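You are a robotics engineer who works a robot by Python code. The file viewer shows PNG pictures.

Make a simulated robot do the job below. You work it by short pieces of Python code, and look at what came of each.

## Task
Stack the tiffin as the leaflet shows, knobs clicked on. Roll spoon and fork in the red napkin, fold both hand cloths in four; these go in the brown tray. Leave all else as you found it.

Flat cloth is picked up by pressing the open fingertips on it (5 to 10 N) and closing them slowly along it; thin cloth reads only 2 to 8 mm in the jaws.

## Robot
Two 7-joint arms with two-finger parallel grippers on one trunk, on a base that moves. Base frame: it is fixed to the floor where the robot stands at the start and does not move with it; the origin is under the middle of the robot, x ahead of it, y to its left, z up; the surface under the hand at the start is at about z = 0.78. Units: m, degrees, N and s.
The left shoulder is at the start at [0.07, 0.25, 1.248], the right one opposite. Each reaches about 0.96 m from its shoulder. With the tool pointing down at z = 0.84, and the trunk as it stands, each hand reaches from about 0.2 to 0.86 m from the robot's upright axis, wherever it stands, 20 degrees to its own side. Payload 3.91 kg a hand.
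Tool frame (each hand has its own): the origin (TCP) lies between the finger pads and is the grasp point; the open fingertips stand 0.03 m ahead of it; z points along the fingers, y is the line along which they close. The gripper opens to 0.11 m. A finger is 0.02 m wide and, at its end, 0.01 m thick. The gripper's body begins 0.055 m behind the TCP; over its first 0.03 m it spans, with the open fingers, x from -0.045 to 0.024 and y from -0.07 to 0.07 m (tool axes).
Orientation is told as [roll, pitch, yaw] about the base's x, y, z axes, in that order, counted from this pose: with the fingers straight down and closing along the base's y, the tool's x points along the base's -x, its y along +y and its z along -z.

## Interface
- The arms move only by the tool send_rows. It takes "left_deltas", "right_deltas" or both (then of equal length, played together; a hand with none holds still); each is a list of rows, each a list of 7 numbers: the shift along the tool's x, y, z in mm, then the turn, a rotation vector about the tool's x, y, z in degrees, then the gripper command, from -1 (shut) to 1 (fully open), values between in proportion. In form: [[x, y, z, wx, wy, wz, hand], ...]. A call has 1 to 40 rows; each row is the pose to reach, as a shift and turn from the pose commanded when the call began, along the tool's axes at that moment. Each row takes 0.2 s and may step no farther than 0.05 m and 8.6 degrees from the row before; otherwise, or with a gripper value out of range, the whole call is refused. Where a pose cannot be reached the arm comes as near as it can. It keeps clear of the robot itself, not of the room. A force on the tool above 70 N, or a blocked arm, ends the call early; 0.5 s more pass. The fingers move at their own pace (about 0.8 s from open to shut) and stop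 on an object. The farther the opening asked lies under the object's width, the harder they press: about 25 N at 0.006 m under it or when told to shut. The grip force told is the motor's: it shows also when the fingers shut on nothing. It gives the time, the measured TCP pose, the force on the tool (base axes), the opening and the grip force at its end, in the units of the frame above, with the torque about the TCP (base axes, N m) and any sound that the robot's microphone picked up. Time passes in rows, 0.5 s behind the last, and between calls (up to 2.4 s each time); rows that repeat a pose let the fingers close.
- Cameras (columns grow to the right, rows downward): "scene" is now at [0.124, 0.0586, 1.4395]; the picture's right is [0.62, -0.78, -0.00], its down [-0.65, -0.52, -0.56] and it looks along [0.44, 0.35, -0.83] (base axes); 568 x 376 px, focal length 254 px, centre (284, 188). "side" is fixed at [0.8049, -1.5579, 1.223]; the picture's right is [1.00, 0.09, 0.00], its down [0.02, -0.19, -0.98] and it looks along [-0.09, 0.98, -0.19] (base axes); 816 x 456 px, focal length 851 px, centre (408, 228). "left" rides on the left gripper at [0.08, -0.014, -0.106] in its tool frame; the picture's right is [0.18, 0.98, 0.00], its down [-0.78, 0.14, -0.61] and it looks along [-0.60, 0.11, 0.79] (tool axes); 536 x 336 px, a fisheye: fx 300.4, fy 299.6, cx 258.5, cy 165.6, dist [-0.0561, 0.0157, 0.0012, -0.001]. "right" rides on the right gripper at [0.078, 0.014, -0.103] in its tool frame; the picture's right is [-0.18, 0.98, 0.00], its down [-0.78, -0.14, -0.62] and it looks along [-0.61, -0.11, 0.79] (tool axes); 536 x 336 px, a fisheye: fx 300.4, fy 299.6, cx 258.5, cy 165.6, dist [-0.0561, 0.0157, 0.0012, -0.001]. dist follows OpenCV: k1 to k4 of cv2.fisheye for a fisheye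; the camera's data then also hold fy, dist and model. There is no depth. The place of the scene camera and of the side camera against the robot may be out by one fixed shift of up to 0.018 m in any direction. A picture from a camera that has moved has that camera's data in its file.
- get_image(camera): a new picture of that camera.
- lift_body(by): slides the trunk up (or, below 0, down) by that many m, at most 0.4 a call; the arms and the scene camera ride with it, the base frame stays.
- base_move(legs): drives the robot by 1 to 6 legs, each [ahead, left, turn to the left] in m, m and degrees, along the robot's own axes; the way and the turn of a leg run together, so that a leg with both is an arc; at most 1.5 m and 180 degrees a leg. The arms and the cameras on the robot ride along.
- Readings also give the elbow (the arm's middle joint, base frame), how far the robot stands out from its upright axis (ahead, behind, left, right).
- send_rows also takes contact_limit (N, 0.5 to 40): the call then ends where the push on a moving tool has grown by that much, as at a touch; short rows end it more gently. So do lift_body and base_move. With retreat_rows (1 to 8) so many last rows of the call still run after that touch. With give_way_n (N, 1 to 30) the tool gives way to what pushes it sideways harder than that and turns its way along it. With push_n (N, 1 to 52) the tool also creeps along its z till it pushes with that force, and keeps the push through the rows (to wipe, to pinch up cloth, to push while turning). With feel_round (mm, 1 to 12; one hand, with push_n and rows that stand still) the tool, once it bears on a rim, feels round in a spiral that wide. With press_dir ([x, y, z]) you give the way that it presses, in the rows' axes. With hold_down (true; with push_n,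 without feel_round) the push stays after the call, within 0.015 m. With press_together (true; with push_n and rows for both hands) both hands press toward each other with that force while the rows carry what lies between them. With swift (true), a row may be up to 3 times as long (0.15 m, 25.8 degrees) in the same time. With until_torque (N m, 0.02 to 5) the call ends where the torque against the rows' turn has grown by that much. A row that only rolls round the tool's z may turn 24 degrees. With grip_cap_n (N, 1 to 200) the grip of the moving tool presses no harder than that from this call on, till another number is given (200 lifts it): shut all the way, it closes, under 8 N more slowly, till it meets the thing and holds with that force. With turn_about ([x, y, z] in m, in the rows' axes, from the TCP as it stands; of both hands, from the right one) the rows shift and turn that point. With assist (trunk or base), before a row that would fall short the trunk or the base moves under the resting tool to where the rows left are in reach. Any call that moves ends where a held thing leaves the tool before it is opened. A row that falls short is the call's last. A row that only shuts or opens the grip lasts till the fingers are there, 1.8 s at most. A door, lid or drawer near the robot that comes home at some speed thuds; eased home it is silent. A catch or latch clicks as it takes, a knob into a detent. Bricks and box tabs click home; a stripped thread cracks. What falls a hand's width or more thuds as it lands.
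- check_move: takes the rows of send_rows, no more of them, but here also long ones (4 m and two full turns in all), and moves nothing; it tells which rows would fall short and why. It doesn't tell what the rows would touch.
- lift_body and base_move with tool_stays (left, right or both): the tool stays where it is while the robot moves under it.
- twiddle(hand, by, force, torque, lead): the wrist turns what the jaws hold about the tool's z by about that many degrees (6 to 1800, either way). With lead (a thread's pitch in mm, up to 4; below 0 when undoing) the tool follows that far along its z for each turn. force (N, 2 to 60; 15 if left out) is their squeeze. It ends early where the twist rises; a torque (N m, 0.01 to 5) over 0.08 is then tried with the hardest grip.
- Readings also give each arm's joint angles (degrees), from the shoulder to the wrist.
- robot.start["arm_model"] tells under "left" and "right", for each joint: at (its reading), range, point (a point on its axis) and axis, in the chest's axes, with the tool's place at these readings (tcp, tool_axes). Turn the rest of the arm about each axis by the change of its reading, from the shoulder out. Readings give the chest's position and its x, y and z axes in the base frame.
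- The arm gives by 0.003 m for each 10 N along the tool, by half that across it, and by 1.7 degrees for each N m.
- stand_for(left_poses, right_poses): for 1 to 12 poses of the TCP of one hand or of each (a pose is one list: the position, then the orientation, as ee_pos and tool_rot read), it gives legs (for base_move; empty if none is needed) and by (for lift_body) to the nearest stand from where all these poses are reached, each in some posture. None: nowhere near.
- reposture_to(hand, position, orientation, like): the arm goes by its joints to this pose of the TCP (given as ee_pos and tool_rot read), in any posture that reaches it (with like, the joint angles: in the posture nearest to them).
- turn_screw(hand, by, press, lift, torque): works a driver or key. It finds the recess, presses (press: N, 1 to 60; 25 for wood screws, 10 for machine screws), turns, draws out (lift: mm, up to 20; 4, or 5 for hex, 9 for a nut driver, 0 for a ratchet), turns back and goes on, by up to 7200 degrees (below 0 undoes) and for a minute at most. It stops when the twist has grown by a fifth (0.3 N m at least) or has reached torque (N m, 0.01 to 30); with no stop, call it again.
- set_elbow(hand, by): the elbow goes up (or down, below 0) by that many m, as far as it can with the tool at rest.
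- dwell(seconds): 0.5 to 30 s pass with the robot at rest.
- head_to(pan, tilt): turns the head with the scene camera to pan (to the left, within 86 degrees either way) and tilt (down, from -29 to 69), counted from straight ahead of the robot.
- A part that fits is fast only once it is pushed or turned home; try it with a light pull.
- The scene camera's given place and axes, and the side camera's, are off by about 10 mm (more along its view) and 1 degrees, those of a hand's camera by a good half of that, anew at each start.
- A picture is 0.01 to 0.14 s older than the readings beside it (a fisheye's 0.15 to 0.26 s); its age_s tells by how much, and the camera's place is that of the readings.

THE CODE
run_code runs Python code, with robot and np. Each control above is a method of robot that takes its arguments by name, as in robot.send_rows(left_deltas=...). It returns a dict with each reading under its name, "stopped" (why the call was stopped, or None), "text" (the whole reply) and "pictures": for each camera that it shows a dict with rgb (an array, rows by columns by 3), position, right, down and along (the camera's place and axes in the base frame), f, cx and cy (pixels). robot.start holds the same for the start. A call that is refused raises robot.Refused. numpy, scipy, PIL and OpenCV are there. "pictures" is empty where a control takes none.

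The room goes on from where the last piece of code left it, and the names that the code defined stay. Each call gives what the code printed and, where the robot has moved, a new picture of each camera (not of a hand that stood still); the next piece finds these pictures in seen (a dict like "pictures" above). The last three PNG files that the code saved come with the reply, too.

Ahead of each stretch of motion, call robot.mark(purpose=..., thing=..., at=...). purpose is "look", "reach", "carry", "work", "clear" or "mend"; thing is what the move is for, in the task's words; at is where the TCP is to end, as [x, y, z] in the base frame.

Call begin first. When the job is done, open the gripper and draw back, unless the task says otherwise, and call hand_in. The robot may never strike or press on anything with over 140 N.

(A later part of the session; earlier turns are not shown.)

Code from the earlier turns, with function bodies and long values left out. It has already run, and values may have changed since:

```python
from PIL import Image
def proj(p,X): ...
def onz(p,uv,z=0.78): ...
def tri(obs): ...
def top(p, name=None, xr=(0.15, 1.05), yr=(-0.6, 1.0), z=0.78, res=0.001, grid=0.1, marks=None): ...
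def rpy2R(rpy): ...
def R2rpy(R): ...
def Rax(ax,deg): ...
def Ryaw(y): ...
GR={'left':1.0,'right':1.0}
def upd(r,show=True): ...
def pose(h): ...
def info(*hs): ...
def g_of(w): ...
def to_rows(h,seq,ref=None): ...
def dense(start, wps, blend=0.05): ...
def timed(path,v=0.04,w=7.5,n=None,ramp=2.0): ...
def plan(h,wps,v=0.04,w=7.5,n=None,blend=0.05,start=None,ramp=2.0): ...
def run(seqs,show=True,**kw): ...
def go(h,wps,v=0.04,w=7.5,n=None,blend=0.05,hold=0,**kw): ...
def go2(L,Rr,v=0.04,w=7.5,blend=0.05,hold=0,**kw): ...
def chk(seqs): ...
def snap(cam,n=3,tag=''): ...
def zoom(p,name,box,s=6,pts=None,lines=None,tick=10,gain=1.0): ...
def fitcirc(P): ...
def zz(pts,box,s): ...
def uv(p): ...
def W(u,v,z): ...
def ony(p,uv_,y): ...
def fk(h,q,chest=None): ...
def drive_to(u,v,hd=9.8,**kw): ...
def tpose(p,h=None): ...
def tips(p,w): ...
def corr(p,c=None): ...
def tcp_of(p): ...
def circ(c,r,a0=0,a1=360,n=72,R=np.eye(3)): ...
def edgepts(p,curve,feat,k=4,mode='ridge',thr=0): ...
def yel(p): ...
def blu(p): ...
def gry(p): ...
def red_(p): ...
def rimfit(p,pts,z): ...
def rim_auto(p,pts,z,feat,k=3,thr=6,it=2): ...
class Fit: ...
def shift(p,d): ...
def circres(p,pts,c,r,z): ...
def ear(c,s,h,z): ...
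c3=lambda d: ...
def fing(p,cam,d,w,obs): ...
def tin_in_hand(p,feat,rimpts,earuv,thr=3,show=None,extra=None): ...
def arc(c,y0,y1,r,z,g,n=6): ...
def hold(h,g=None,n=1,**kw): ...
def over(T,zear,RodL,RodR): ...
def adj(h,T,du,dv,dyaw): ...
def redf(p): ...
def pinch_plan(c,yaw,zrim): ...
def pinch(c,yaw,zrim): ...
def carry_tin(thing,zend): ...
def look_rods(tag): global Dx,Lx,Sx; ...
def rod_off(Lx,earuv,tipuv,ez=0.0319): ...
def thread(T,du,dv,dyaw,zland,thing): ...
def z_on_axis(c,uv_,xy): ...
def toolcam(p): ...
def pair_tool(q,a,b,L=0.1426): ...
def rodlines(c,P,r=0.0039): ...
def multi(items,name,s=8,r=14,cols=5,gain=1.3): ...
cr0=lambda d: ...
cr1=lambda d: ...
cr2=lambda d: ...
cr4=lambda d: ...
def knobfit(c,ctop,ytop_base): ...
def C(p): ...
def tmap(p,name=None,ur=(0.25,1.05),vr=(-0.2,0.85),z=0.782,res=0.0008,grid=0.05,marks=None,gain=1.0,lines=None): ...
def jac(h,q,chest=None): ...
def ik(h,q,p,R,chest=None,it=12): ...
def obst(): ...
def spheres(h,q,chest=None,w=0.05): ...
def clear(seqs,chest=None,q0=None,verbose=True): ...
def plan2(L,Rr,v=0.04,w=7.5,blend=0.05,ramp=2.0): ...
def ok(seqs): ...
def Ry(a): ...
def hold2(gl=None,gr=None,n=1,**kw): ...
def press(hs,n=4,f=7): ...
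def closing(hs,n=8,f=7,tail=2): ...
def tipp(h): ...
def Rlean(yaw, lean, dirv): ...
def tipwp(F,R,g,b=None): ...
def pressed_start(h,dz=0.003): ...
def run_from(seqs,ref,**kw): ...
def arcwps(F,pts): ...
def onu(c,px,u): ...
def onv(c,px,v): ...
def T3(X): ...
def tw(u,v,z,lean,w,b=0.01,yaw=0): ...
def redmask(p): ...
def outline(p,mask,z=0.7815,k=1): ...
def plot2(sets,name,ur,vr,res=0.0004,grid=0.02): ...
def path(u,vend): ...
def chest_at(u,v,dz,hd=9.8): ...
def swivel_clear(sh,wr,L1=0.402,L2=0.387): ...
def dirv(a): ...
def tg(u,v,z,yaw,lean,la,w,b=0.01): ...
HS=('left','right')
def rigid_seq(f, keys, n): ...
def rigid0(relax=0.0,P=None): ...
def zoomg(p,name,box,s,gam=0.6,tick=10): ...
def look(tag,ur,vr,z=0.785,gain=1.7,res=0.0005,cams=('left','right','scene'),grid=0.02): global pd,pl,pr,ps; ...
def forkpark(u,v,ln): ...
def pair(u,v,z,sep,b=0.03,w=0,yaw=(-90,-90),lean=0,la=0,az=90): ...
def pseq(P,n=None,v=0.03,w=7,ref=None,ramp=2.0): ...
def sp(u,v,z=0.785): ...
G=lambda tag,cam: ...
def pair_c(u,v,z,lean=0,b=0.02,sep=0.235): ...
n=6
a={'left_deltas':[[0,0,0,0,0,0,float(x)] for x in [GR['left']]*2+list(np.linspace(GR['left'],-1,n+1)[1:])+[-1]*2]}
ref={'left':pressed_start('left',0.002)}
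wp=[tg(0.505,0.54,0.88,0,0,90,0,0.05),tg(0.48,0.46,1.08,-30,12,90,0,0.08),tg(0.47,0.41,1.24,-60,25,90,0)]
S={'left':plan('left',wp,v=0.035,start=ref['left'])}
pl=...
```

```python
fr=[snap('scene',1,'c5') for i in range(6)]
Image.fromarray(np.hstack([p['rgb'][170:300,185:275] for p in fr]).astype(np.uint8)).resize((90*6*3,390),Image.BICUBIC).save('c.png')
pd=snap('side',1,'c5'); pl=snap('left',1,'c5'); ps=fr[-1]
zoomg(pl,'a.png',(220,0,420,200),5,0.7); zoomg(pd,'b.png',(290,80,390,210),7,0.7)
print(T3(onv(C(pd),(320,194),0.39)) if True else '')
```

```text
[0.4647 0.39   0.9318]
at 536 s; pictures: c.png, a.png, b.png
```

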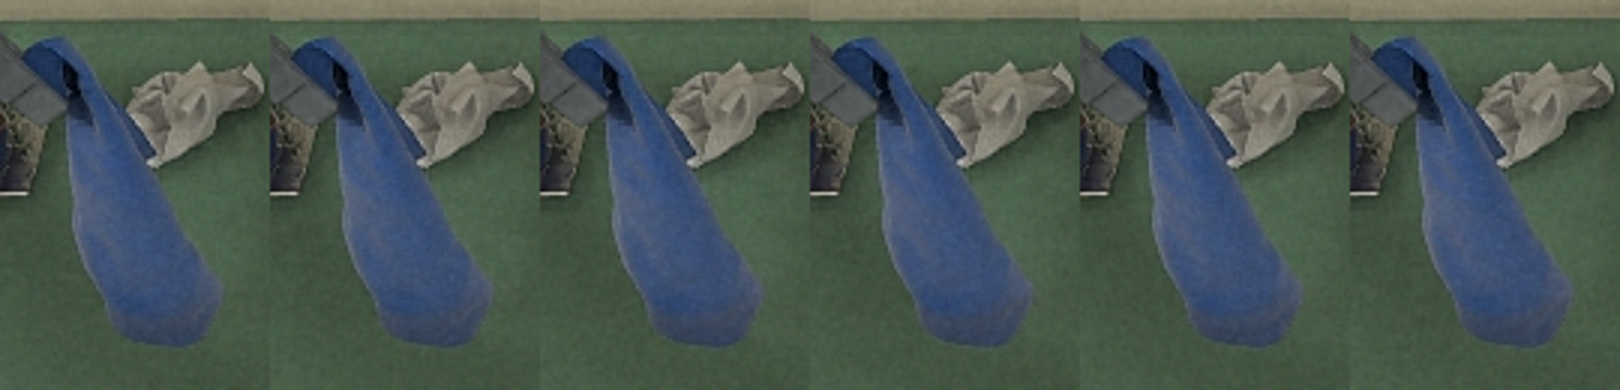

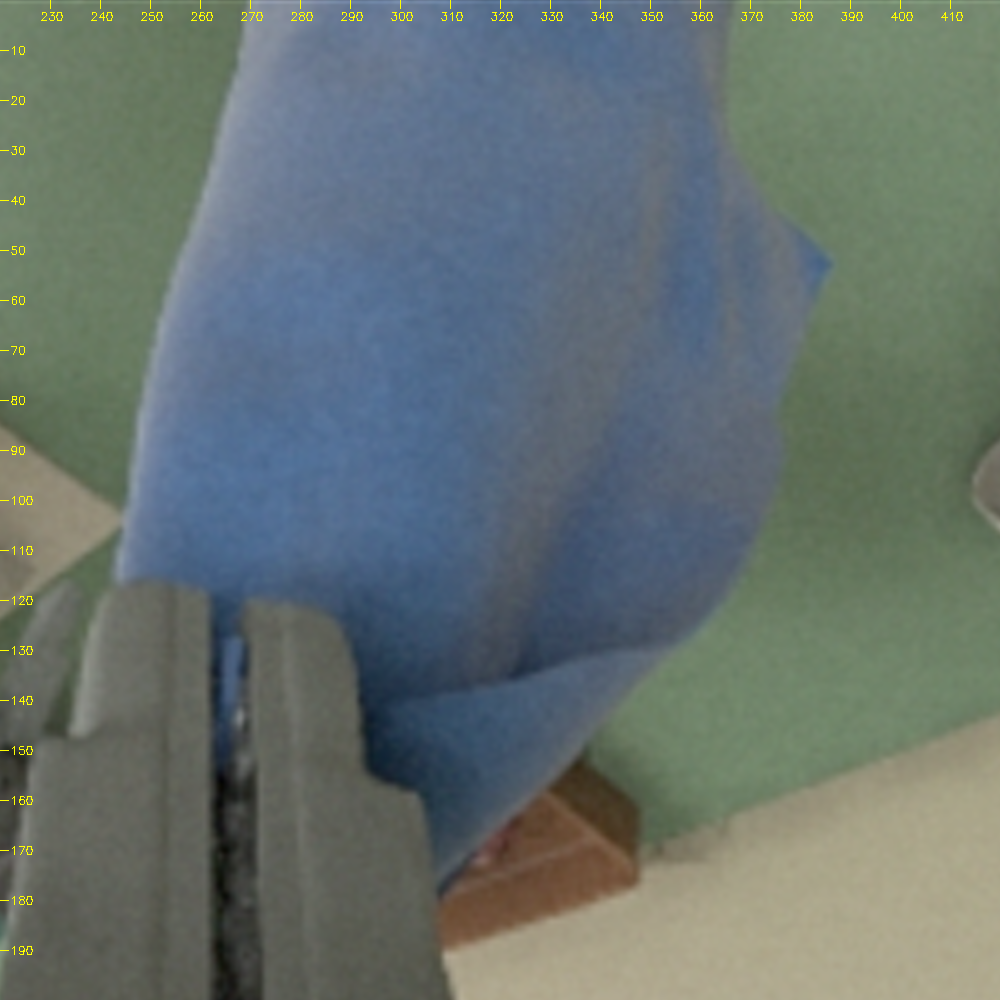

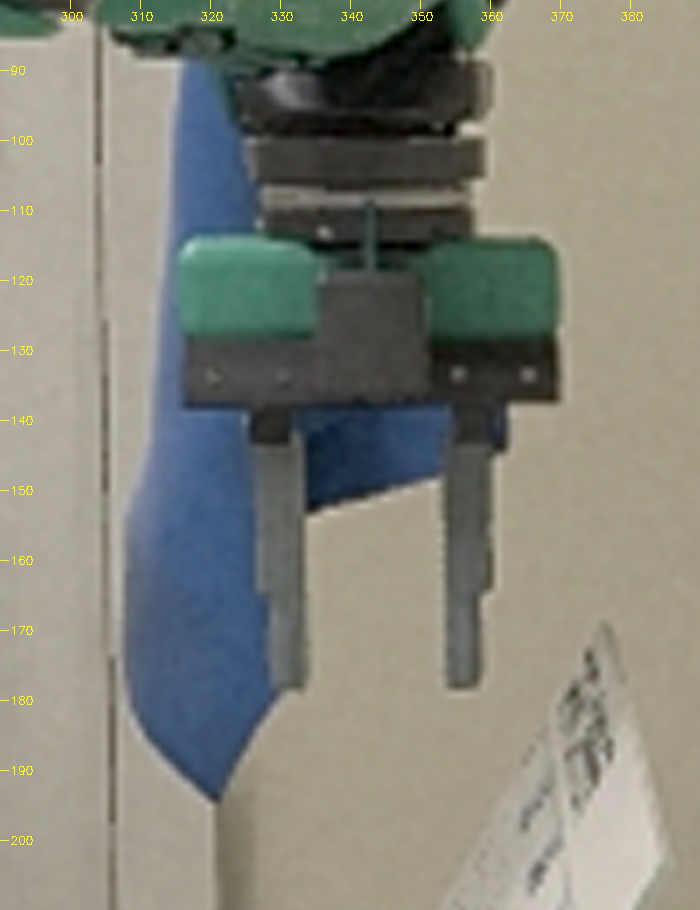

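```python
zoomg(ps,'a.png',(185,170,275,295),8,0.6)
for obs in ([(C(pl),(386,53)),(C(pd),(362.5,144.5))],[(C(pl),(386,53)),(C(pd),(362.5,144.5)),(C(ps),(236,222.5))]):
    X,res=tri(obs); print(T3(X),res, proj(C(ps),X), np.linalg.norm(X-tipp('left')))
print(T3(tipp('left')))
for h in HS: print(h,[j['range'] for j in robot.start['arm_model'][h]['joints']] if 'joints' in robot.start['arm_model'][h] else robot.start['arm_model'][h])
```

```text
[0.5698 0.4205 1.0477] [array([-0.,  0.]), array([-0.1,  0. ])] [224.8747 221.7084] 0.21706411769584802
[0.5719 0.4058 1.0432] [array([-9.3,  5. ]), array([1. , 2.4]), array([-5. , -0.5])] [230.9816 222.0457] 0.22186289678835092
[0.4693 0.4105 1.2399]
left {'at': [-30.9, 53.2, 30.35, 144.35, 66.26, -111.48, 30.62], 'range': [[-66.0, 170.0], [-23.0, 147.0], [-147.0, 147.0], [2.0, 144.0], [-164.0, 164.0], [-115.0, 115.0], [-172.0, 172.0]], 'point': [[0.067, 0.1724, 0.0008], [0.067, 0.248, 0.0009], [0.0302, 0.3441, -0.0607], [-0.0366, 0.5746, -0.2064], [0.0702, 0.5327, -0.1709], [0.2719, 0.4132, -0.0796], [0.2717, 0.4133, -0.1346]], 'axis': [[0.0, -1.0, -0.0016], [0.8593, 0.0008, -0.5115], [0.3064, -0.8015, 0.5135], [0.0807, -0.5156, -0.853], [-0.8018, 0.4748, -0.3629], [-0.5095, -0.8605, -0.0001], [0.003, -0.0019, 1.0]], 'slides': [False, False, False, False, False, False, False], 'tcp': [0.2713, 0.4136, -0.2696], 'tool_axes': [[-1.0, 0.0003, 0.003], [0.0003, 1.0, 0.0019], [-0.003, 0.0019, -1.0]]}
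right {'at': [62.61, 10.07, -83.06, 108.17, -114.94, 99.3, -85.78], 'range': [[-66.0, 170.0], [-23.0, 147.0], [-147.0, 147.0], [2.0, 144.0], [-164.0, 164.0], [-115.0, 115.0], [-172.0, 172.0]], 'point': [[0.067, -0.1764, 0.0002], [0.067, -0.252, 0.0001], [0.172, -0.2729, -0.0541], [0.4213, -0.3021, -0.1798], [0.4305, -0.1829, -0.1682], [0.412, 0.0643, -0.1258], [0.4117, 0.0647, -0.1808]], 'axis': [[0.0, -1.0, -0.0016], [-0.458, 0.0015, -0.889], [0.8753, -0.174, -0.4512], [0.4358, -0.1205, 0.8919], [-0.0738, 0.9829, 0.1688], [-0.9971, -0.0756, 0.0043], [-0.0048, 0.0069, -1.0]], 'slides': [False, False, False, False, False, False, False], 'tcp': [0.411, 0.0656, -0.3157], 'tool_axes': [[-1.0, -0.002, 0.0048], [-0.002, 1.0, 0.0069], [-0.0048, 0.0069, -1.0]]}
at 536 s; pictures: a.png
```

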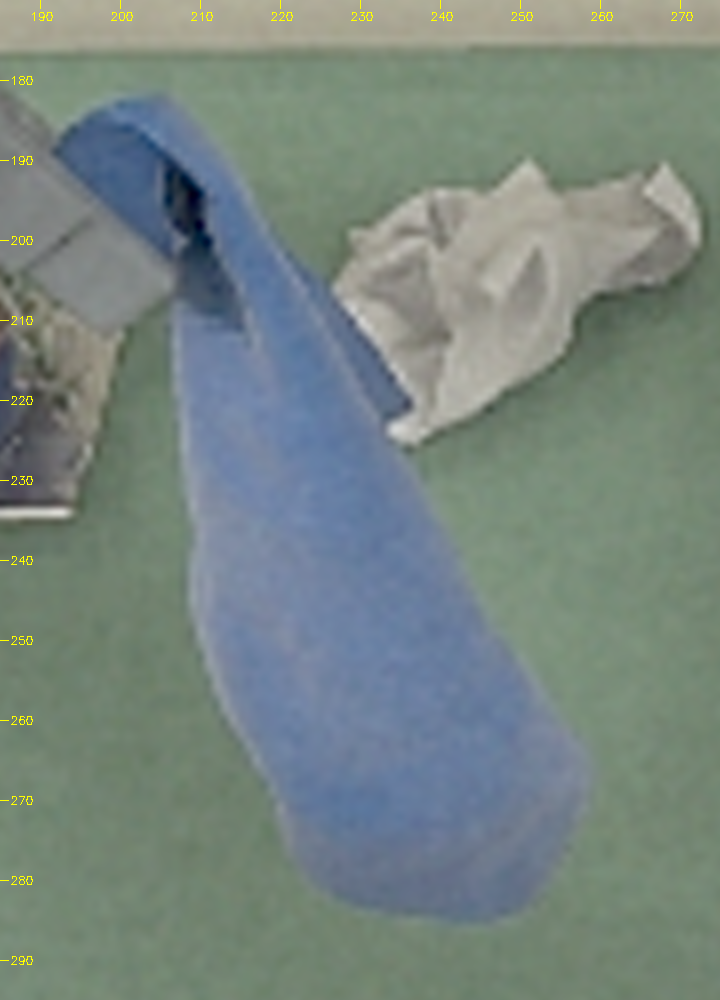

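```python
L=[tg(0.47,0.43,1.26,-135,12,45,0)]
Rr=[tg(0.48,0.14,1.04,-90,45,-90,0.06,0.05),tg(0.46,0.20,1.07,-90,80,-90,0.06)]
S=plan2(L,Rr,v=0.03,w=6)
print(len(S['left']))
robot.mark(purpose='reach',thing='blue hand cloth',at=W(0.46,0.17,1.075).tolist())
if ok(S):
    r=run(S)
    r=upd(robot.dwell(seconds=1.5))
    ps=snap('scene',1,'c6'); pd=snap('side',1,'c6'); pl=snap('left',1,'c6'); pr=snap('right',1,'c6')
    zoomg(ps,'a.png',(170,150,330,320),6,0.7); zoomg(pr,'b.png',(130,0,400,240),4,0.7)
```

```text
16
clear {} ik err 0.0002 {'left': array([ 94.,  50., -75., 125., 112., -96., -57.]), 'right': array([ 28.,  58., -62., 121., -46.,  32., -89.])}
every row is in reach
t 539.7 stopped: None
   > left joints allow a turn about the tool's z of: [120.0, -260.0]
   > right joints allow a turn about the tool's z of: [340.0, -100.0]
left p [0.3938, 0.5081, 1.2895] rot [-0.1, -12.1, -125.2] F [0.7, -0.2, -0.1] T [0.03, 0.08, 0.0] w 0.0018 gf 24.3 
    q [93.6, 49.7, -75.0, 125.5, 112.6, -96.5, -56.1] elbow [0.256, 0.8641, 1.389]
right p [0.424, 0.2456, 1.0746] rot [0.0, 79.9, -80.3] F [0.7, -0.2, -0.1] T [0.03, 0.02, 0.04] w 0.0582 gf 0.0 
    q [27.3, 58.1, -60.7, 120.9, -46.0, 32.2, -88.4] elbow [0.2962, -0.27, 1.1711]
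t 541.4 stopped: None
at 543 s; pictures: scene, right, left, side, a.png, b.png
```

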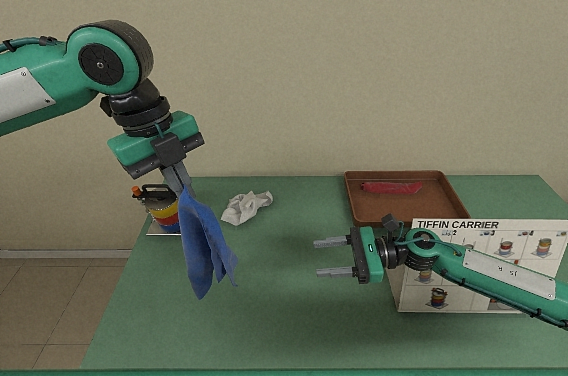

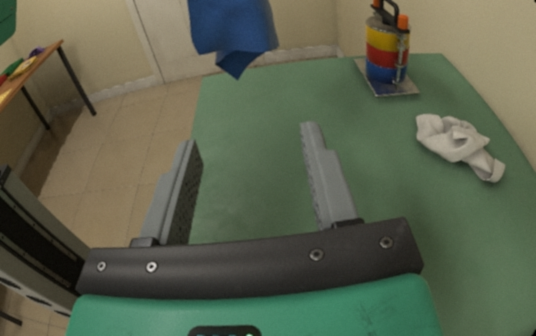

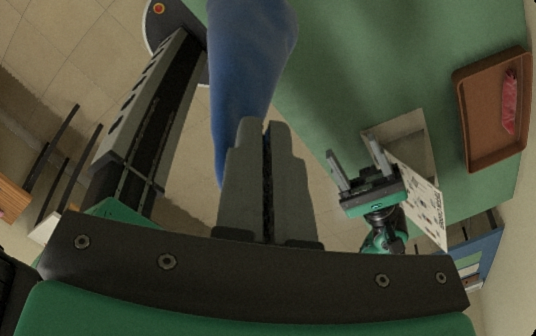

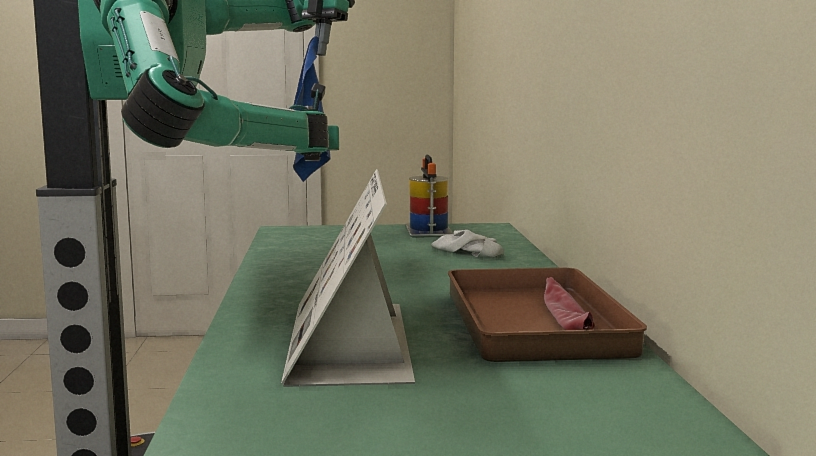

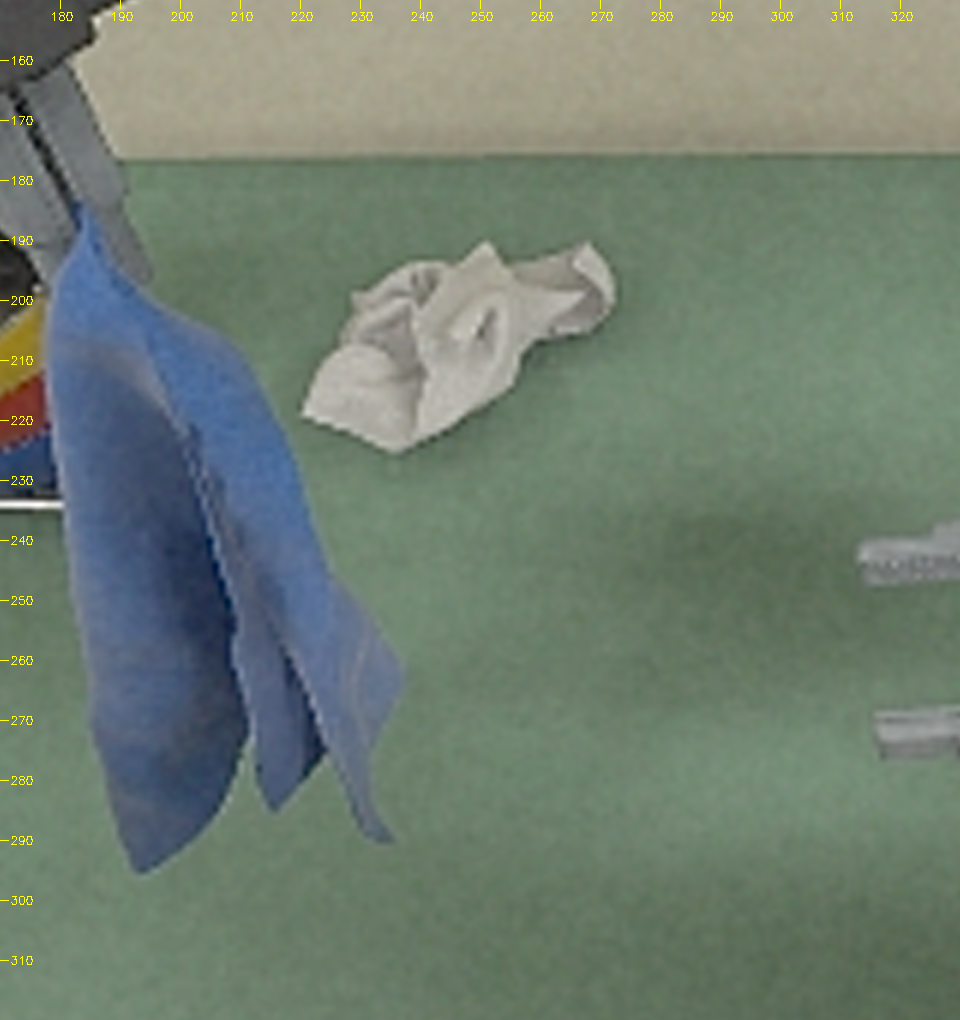

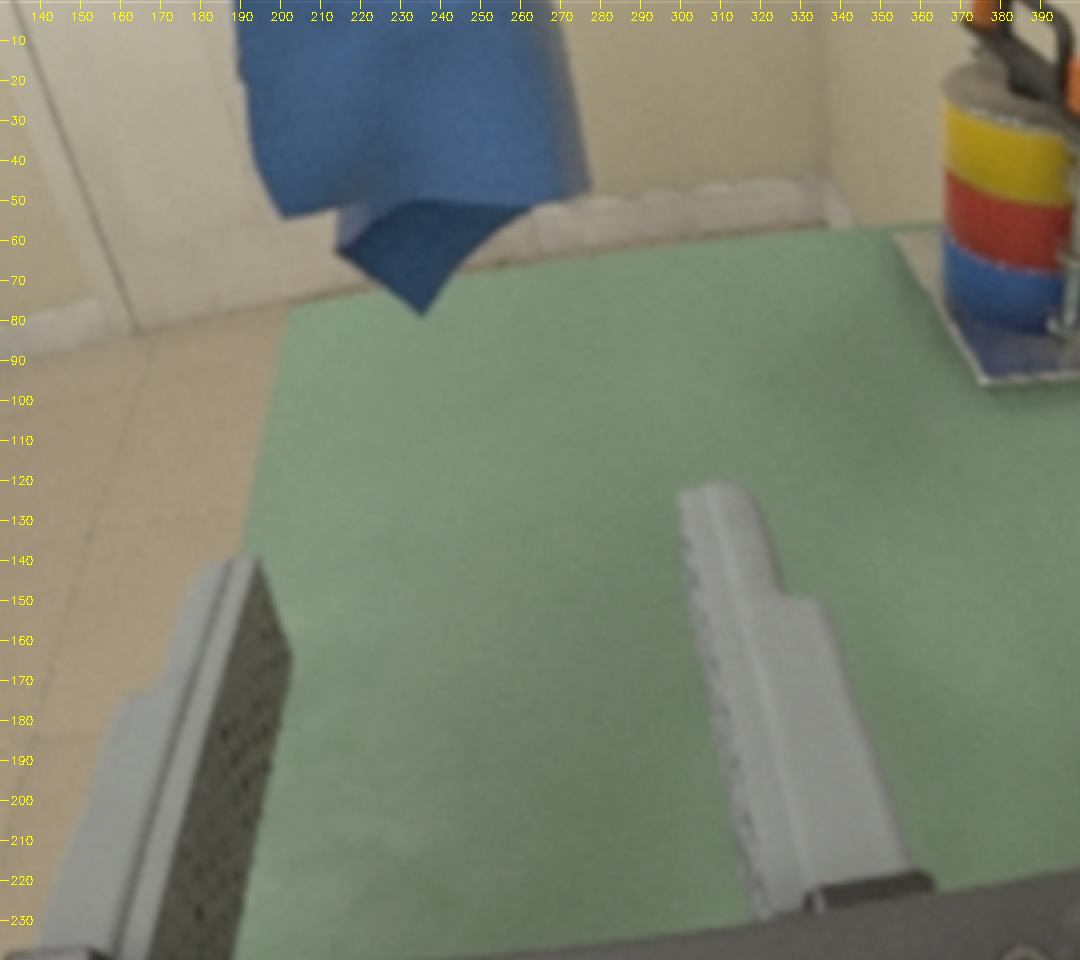

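```python
fr=[snap('scene',1,'c7') for i in range(5)]; frr=[snap('right',1,'c7') for i in range(5)]
A=np.hstack([p['rgb'][180:310,170:260] for p in fr]); B=np.hstack([p['rgb'][0:90,190:280] for p in frr])
Image.fromarray((255*(np.vstack([A,B])/255.)**0.7).astype(np.uint8)).resize((90*5*3,220*3),Image.BICUBIC).save('c.png')
ps=snap('scene',2,'c7'); pr=snap('right',2,'c7'); pd=snap('side',2,'c7'); pl=snap('left',1,'c7')
zoomg(ps,'a.png',(170,180,270,310),8,0.7); zoomg(pr,'b.png',(170,0,300,100),8,0.6)
```

```text
at 543 s; pictures: c.png, a.png, b.png
```

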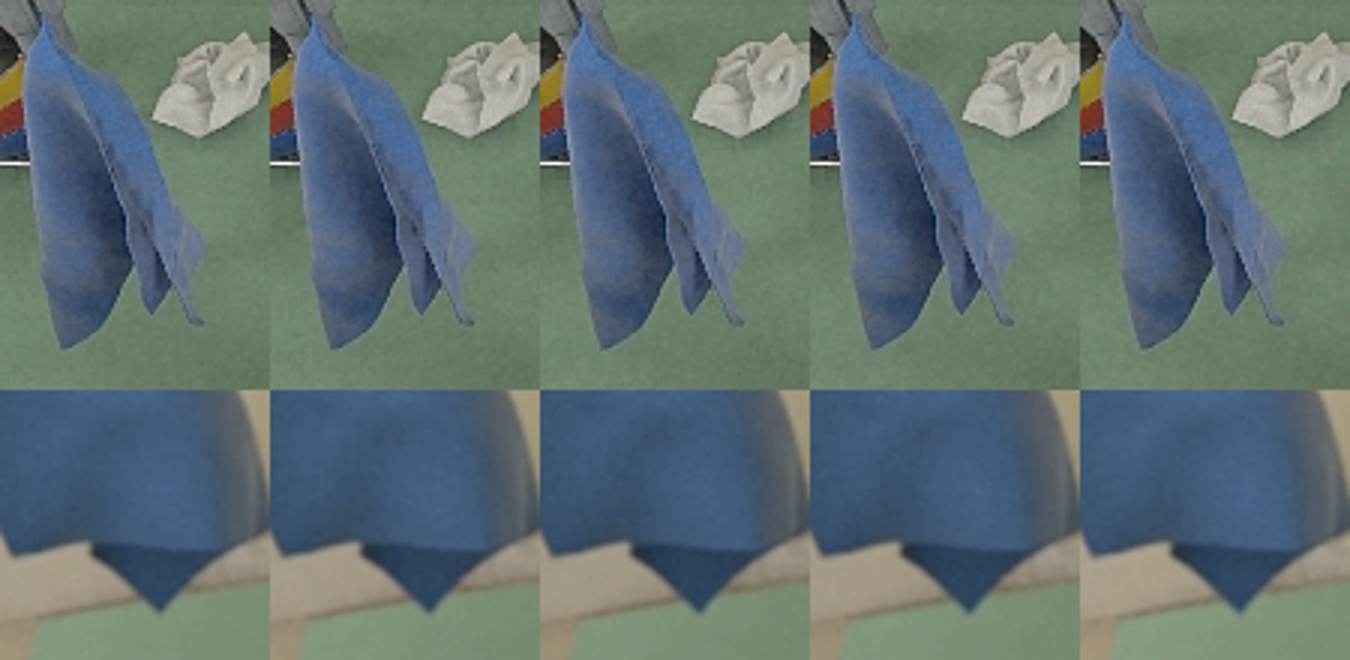

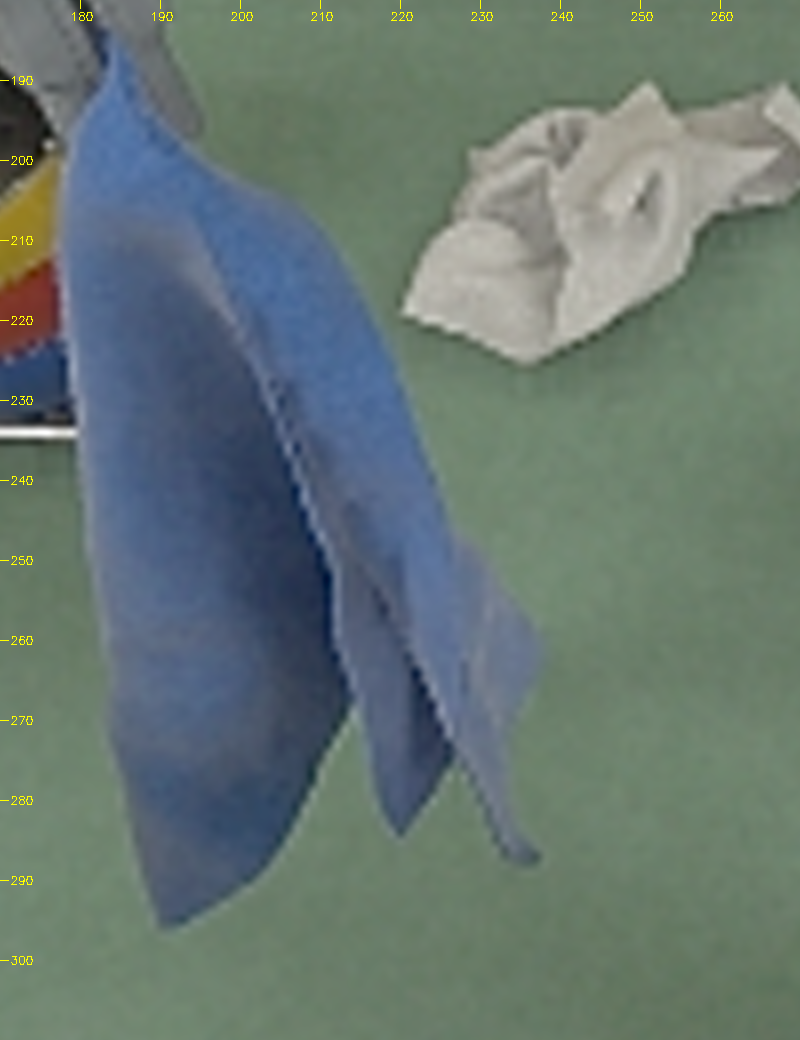

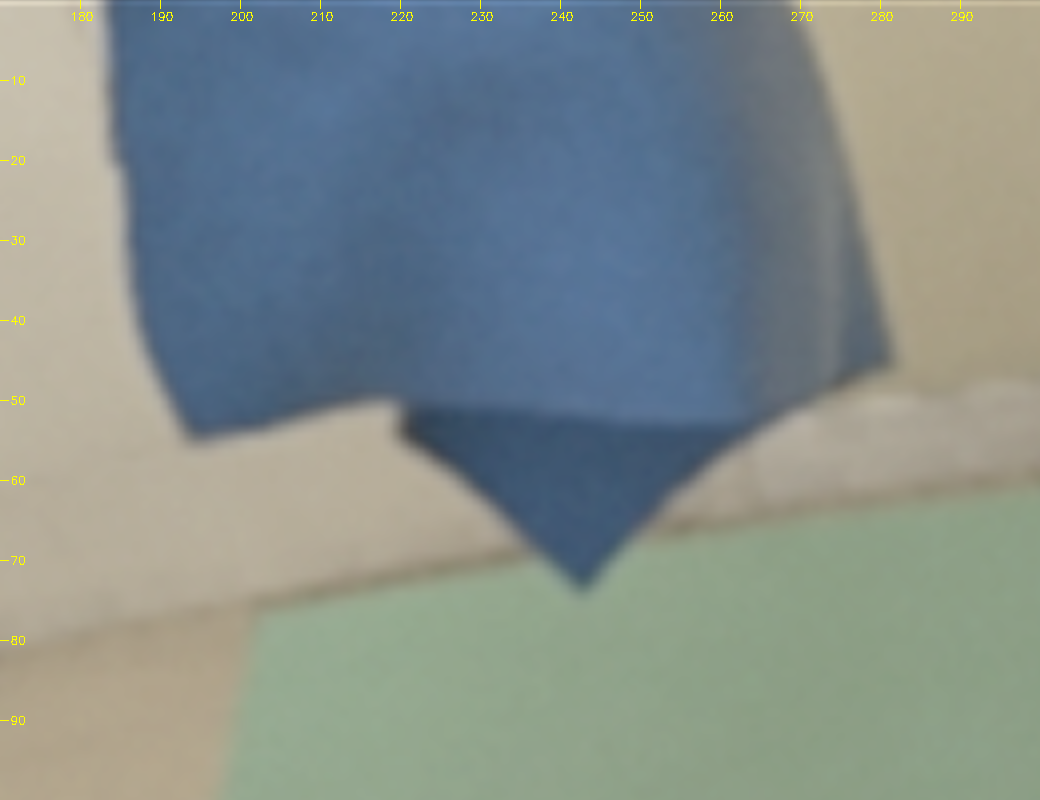

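```python
zoomg(pd,'a.png',(280,25,350,195),6,0.7)
cs,cr,cd=C(ps),C(pr),C(pd)
for nm,obs in [('outer corner',[(cs,(236.5,287.5)),(cr,(194,55))]),('lowest',[(cs,(220,285)),(cr,(243,74.5))]),('bend',[(cs,(237.5,262)),(cr,(262,53))]),('mid',[(cs,(232.5,277)),(cr,(219,50))]),('far',[(cs,(228,247)),(cr,(281,46))])]:
    X,res=tri(obs); print(nm,T3(X),res,'side',proj(cd,X),'dist',np.linalg.norm(X-tipp('left')).round(3))
print(T3(tipp('left')),proj(cs,tipp('left')),proj(cd,tipp('left')))
t,R=pose('right')
for s in (-1,1): print(proj(cs,t+R@np.array([0,s*0.034,0.03])))
```

```text
outer corner [0.3981 0.3679 1.0539] [array([-0.1, -0.3]), array([-0.4,  0.4])] side [290.2046 144.5683] dist 0.227
lowest [0.4354 0.4233 0.983 ] [array([-0.5, -1.6]), array([-2. ,  1.9])] side [307.7695 171.5582] dist 0.279
bend [0.468  0.3777 1.0339] [array([-0.3, -1.2]), array([-1.9,  1.7])] side [320.2456 152.2951] dist 0.232
mid [0.4236 0.3807 1.0475] [array([-0.1, -0.3]), array([-0.4,  0.4])] side [301.4172 146.7033] dist 0.223
far [0.4983 0.4029 1.0326] [array([0.5, 2.5]), array([ 3.7, -3.3])] side [333.112  151.7317] dist 0.231
[0.4701 0.4292 1.2602] [188.1199 196.9829] [319.4567  55.9387]
[316.2388 271.0652]
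[313.7152 242.895 ]
at 543 s; pictures: a.png
```

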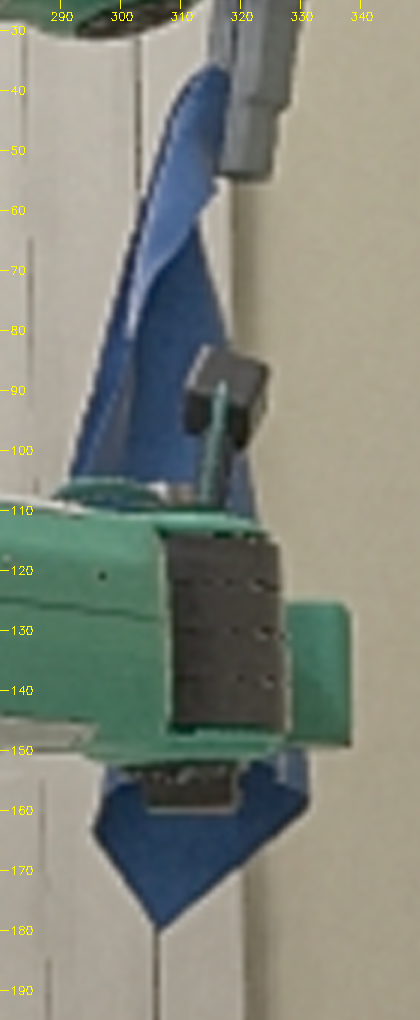

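```python
d=dirv(55); K=W(0.398,0.368,1.054)
def ap(dep,z=1.066,w=0.05,b=0.01,K=None,az=55,lean=85,lat=0):
    P=T3(K+dirv(az)*dep+dirv(az+90)*lat); return tg(P[0],P[1],z,az-180,lean,az-180,w,b)
robot.mark(purpose='reach',thing='blue hand cloth',at=(K-d*0.05).tolist())
S={'right':plan('right',[ap(-0.07,K=K,b=0.03),ap(-0.025,K=K)],v=0.025,w=6)}
if ok(S):
    r=run(S)
    ps=snap('scene',2,'c8'); pr=snap('right',2,'c8'); pd=snap('side',2,'c8')
    zoomg(ps,'a.png',(170,220,310,350),6,0.7); zoomg(pr,'b.png',(130,0,400,240),4,0.7)
```

```text
clear {} ik err 0.0002 {'right': array([  33.,   35.,  -99.,  133.,  -52.,  -46., -100.])}
every row is in reach
t 546.3 stopped: None
   > right joints allow a turn about the tool's z of: [340.0, -110.0]
right p [0.306, 0.3816, 1.0683] rot [-2.5, 84.9, -117.8] F [0.4, -0.1, -0.1] T [0.01, -0.02, -0.01] w 0.0492 gf 0.0 
    q [28.7, 35.3, -94.9, 133.3, -51.0, -43.6, -103.1] elbow [0.3228, -0.147, 1.0691]
at 547 s; pictures: scene, right, side, a.png, b.png
```

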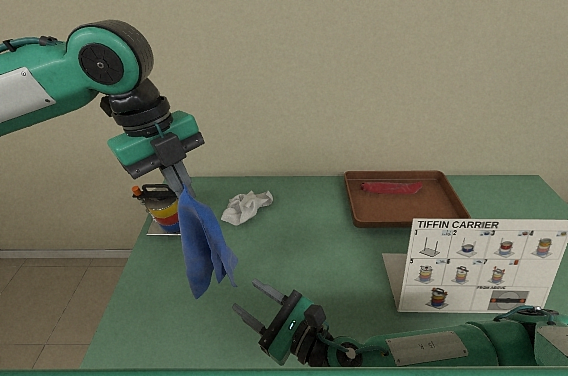

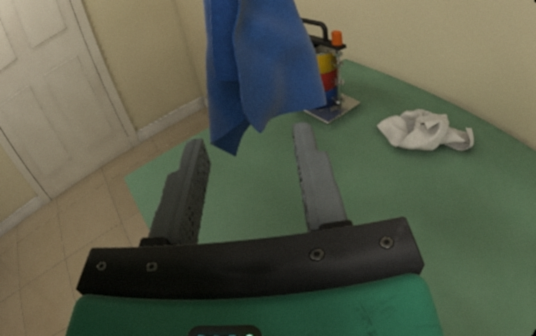

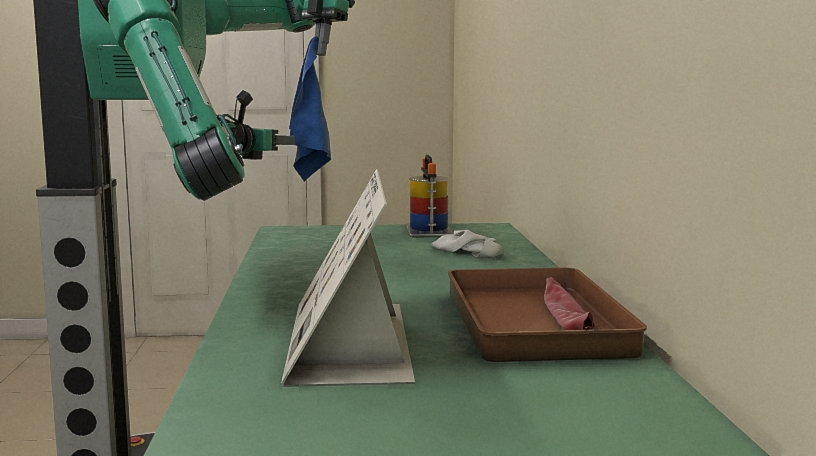

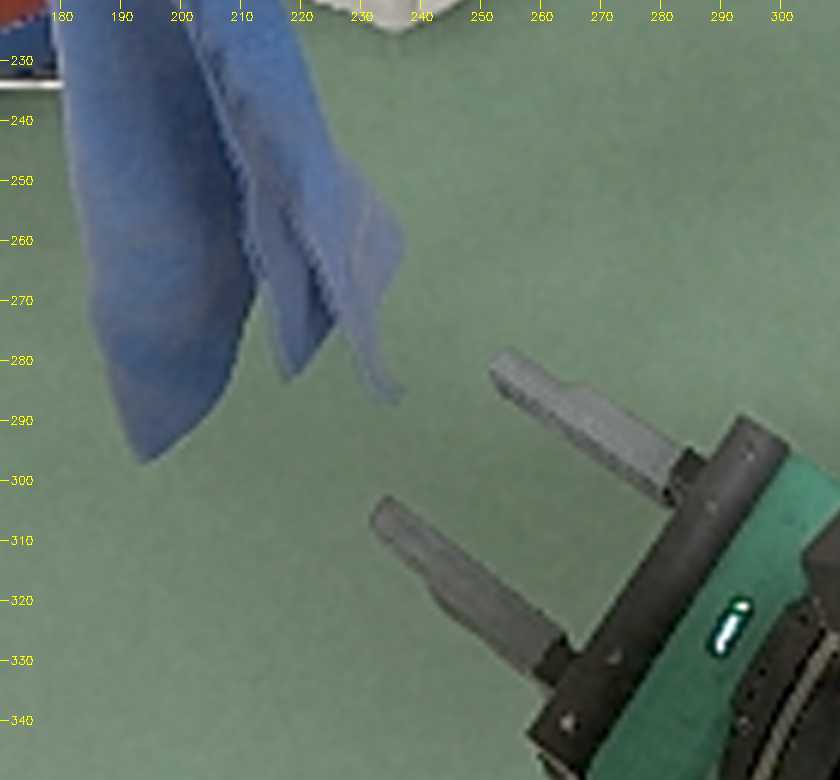

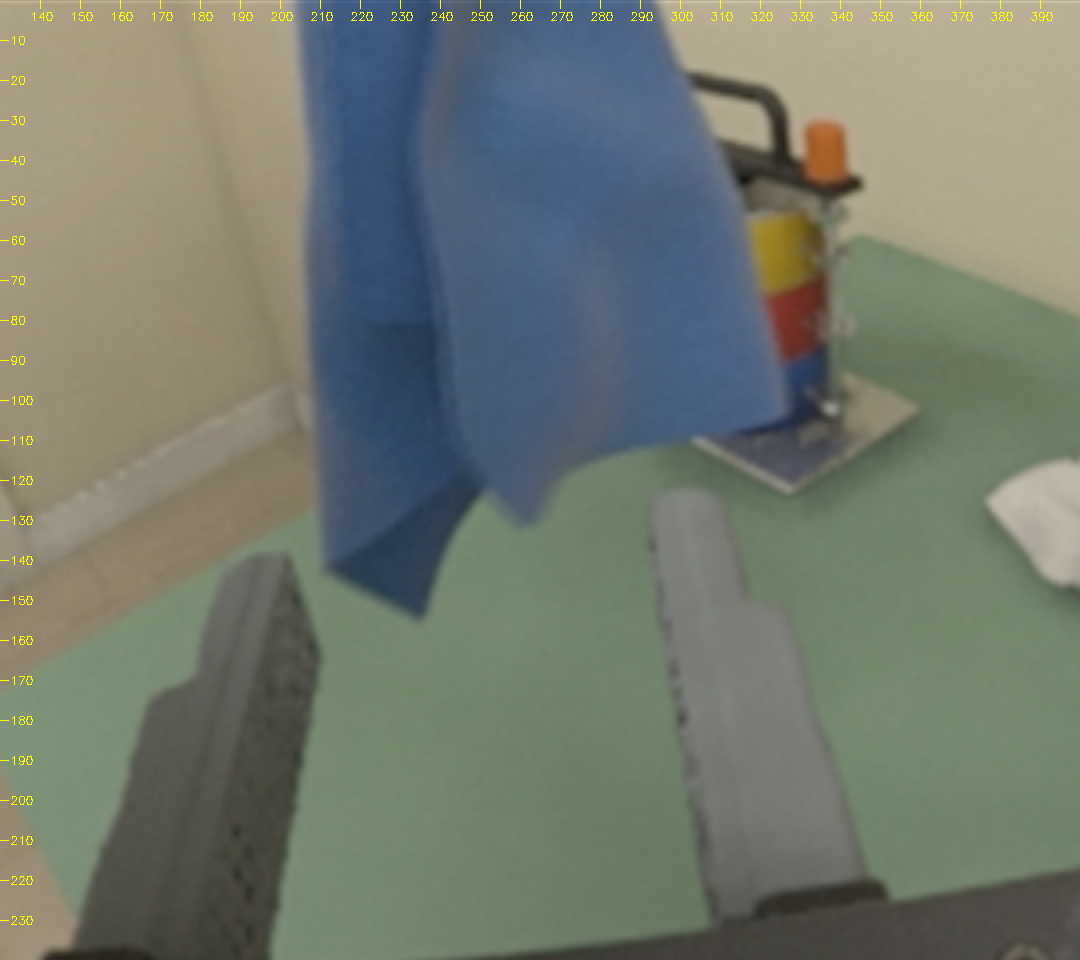

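```python
cs,cr=C(ps),C(pr)
X,res=tri([(cs,(236,286)),(cr,(261,131))]); t,R=pose('right'); print(T3(X),res,'tool',R.T@(X-t))
X2,res=tri([(cs,(218,283)),(cr,(211,143))]); print(T3(X2),res,'tool',R.T@(X2-t))
K=X
robot.mark(purpose='reach',thing='blue hand cloth',at=(K-d*0.008).tolist())
zc=T3(K)[2]+0.011
s=plan('right',[ap(0.022,z=zc,K=K,w=0.042,lat=-0.002)],v=0.018)
s=s+[(s[-1][0],s[-1][1],g) for g in (-0.7,-1,-1,-1)]
r=run({'right':s})
ps=snap('scene',2,'c9'); pr=snap('right',2,'c9'); pd=snap('side',2,'c9')
zoomg(ps,'a.png',(170,220,310,350),6,0.7); zoomg(pr,'b.png',(130,0,400,240),4,0.7)
```

```text
[0.4037 0.37   1.0503] [array([ 0.3, -0.9]), array([-2.2,  1.6])] tool [-0.0127  0.0041  0.0604]
[0.3967 0.4114 1.0376] [array([-0.6,  7.8]), array([ 13.2, -14.6])] tool [-0.0228 -0.0255  0.0913]
t 549.8 stopped: None
   > right joints allow a turn about the tool's z of: [290.0, -120.0]
right p [0.3336, 0.4244, 1.0641] rot [3.3, 85.1, -112.0] F [0.7, -0.3, 0.1] T [0.0, 0.0, 0.05] w 0.002 gf 22.5 
    q [32.1, 29.2, -93.0, 127.3, -46.1, -43.0, -103.9] elbow [0.3452, -0.1059, 1.0621]
at 551 s; pictures: scene, right, side, a.png, b.png
```

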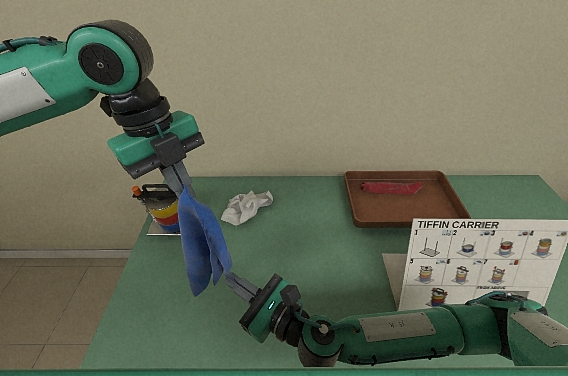

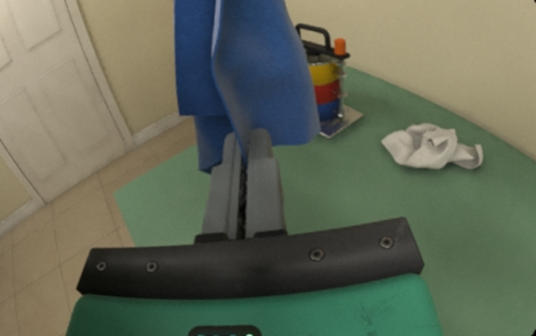

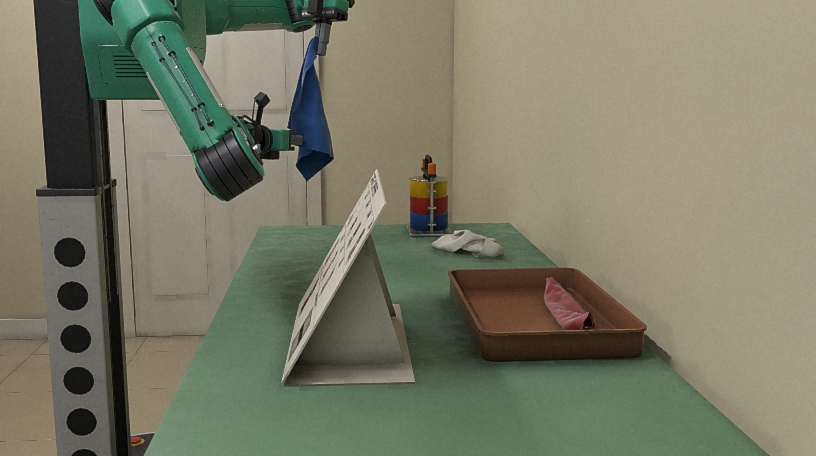

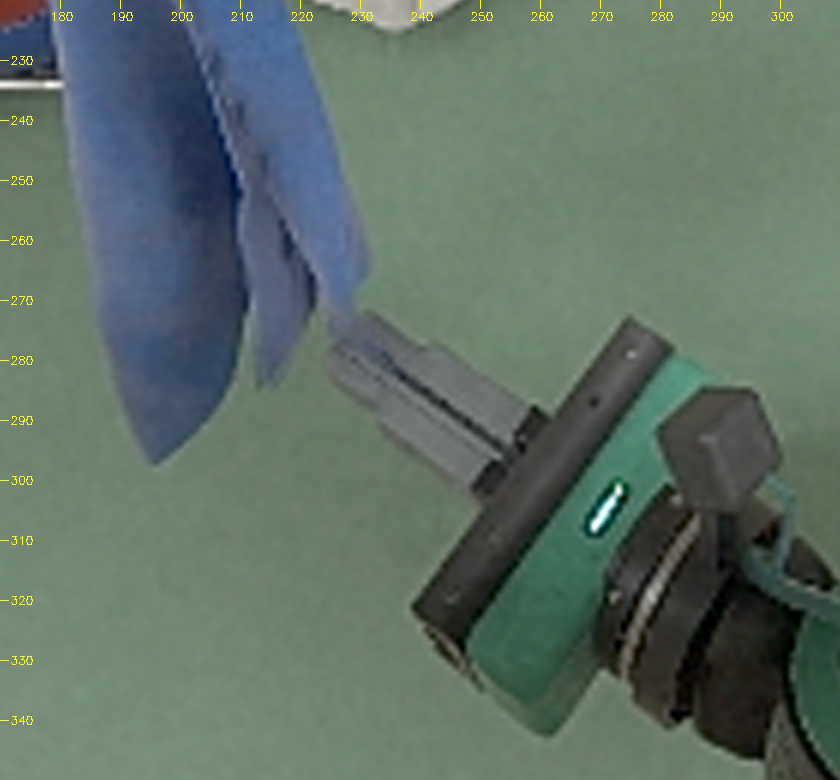

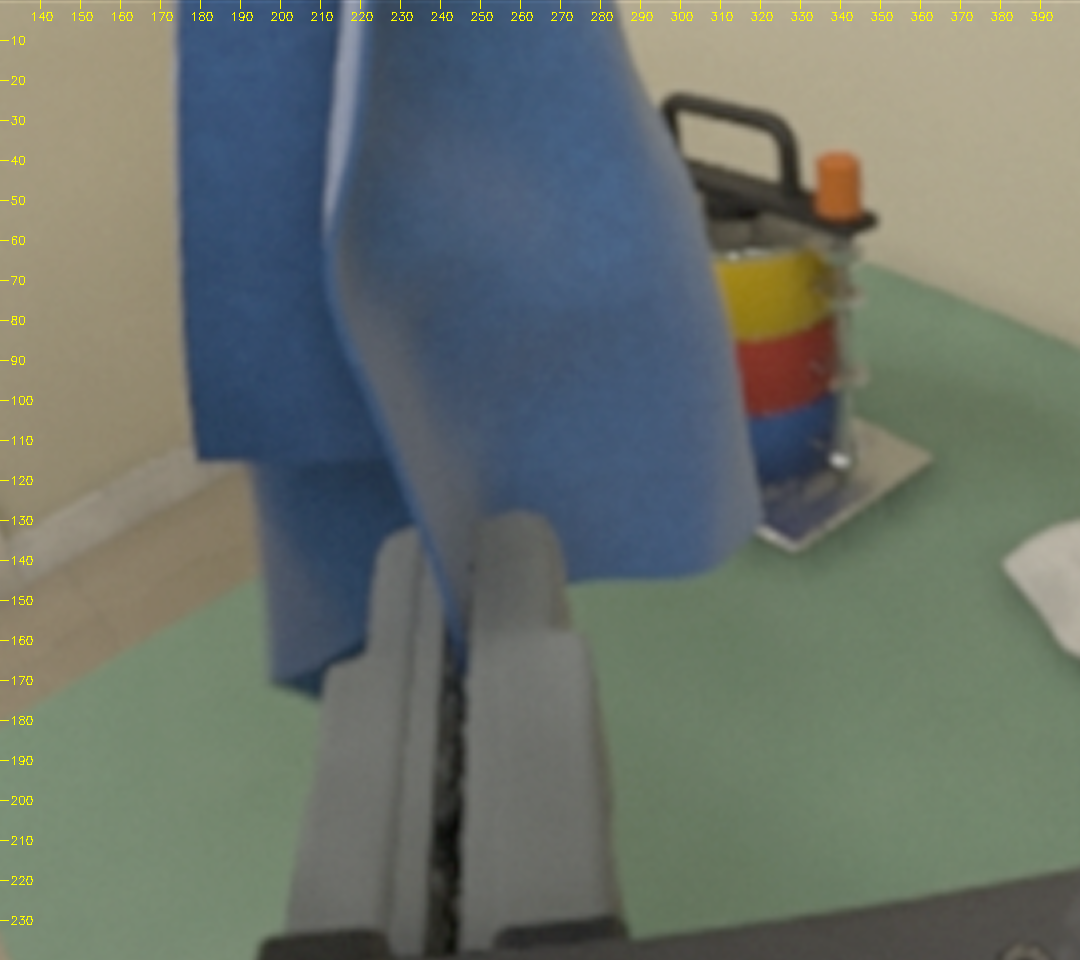

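```python
robot.mark(purpose='work',thing='blue hand cloth',at=W(0.50,0.29,1.11).tolist())
L=[tg(0.50,0.395,1.08,-90,8,90,0)]
Rr=[tg(0.50,0.19,1.08,-90,18,-90,0)]
S=plan2(L,Rr,v=0.025,w=6)
print(len(S['left']),[round(float(np.linalg.norm(a[0]+a[1][:,2]*.03-b[0]-b[1][:,2]*.03)),3) for a,b in zip(S['left'],S['right'])])
if ok(S):
    r=run(S)
    ps=snap('scene',2,'c10'); pr=snap('right',2,'c10'); pd=snap('side',2,'c10'); pl=snap('left',2,'c10')
    zoomg(ps,'a.png',(190,160,380,330),6,0.7); zoomg(pd,'b.png',(270,70,400,270),5,0.7)
```

```text
15 [0.206, 0.198, 0.187, 0.177, 0.169, 0.163, 0.16, 0.159, 0.161, 0.165, 0.172, 0.181, 0.192, 0.202, 0.205]
clear {} ik err 0.0427 {'left': array([ 79.,  46., -90., 126.,  81., -80., -10.]), 'right': array([ 118.,   25., -137.,  130.,   74.,  -32., -160.])}
right hand would fall short: row 13, 14, 15 (row 13: joint 3, 7 at its end (1 is at the shoulder); short by 0.003 m and 1.0 degrees; another posture of the arm reaches the last pose; with assist the robot looks for a place from which the rows are in reach)
at 551 s; pictures: scene, side
```

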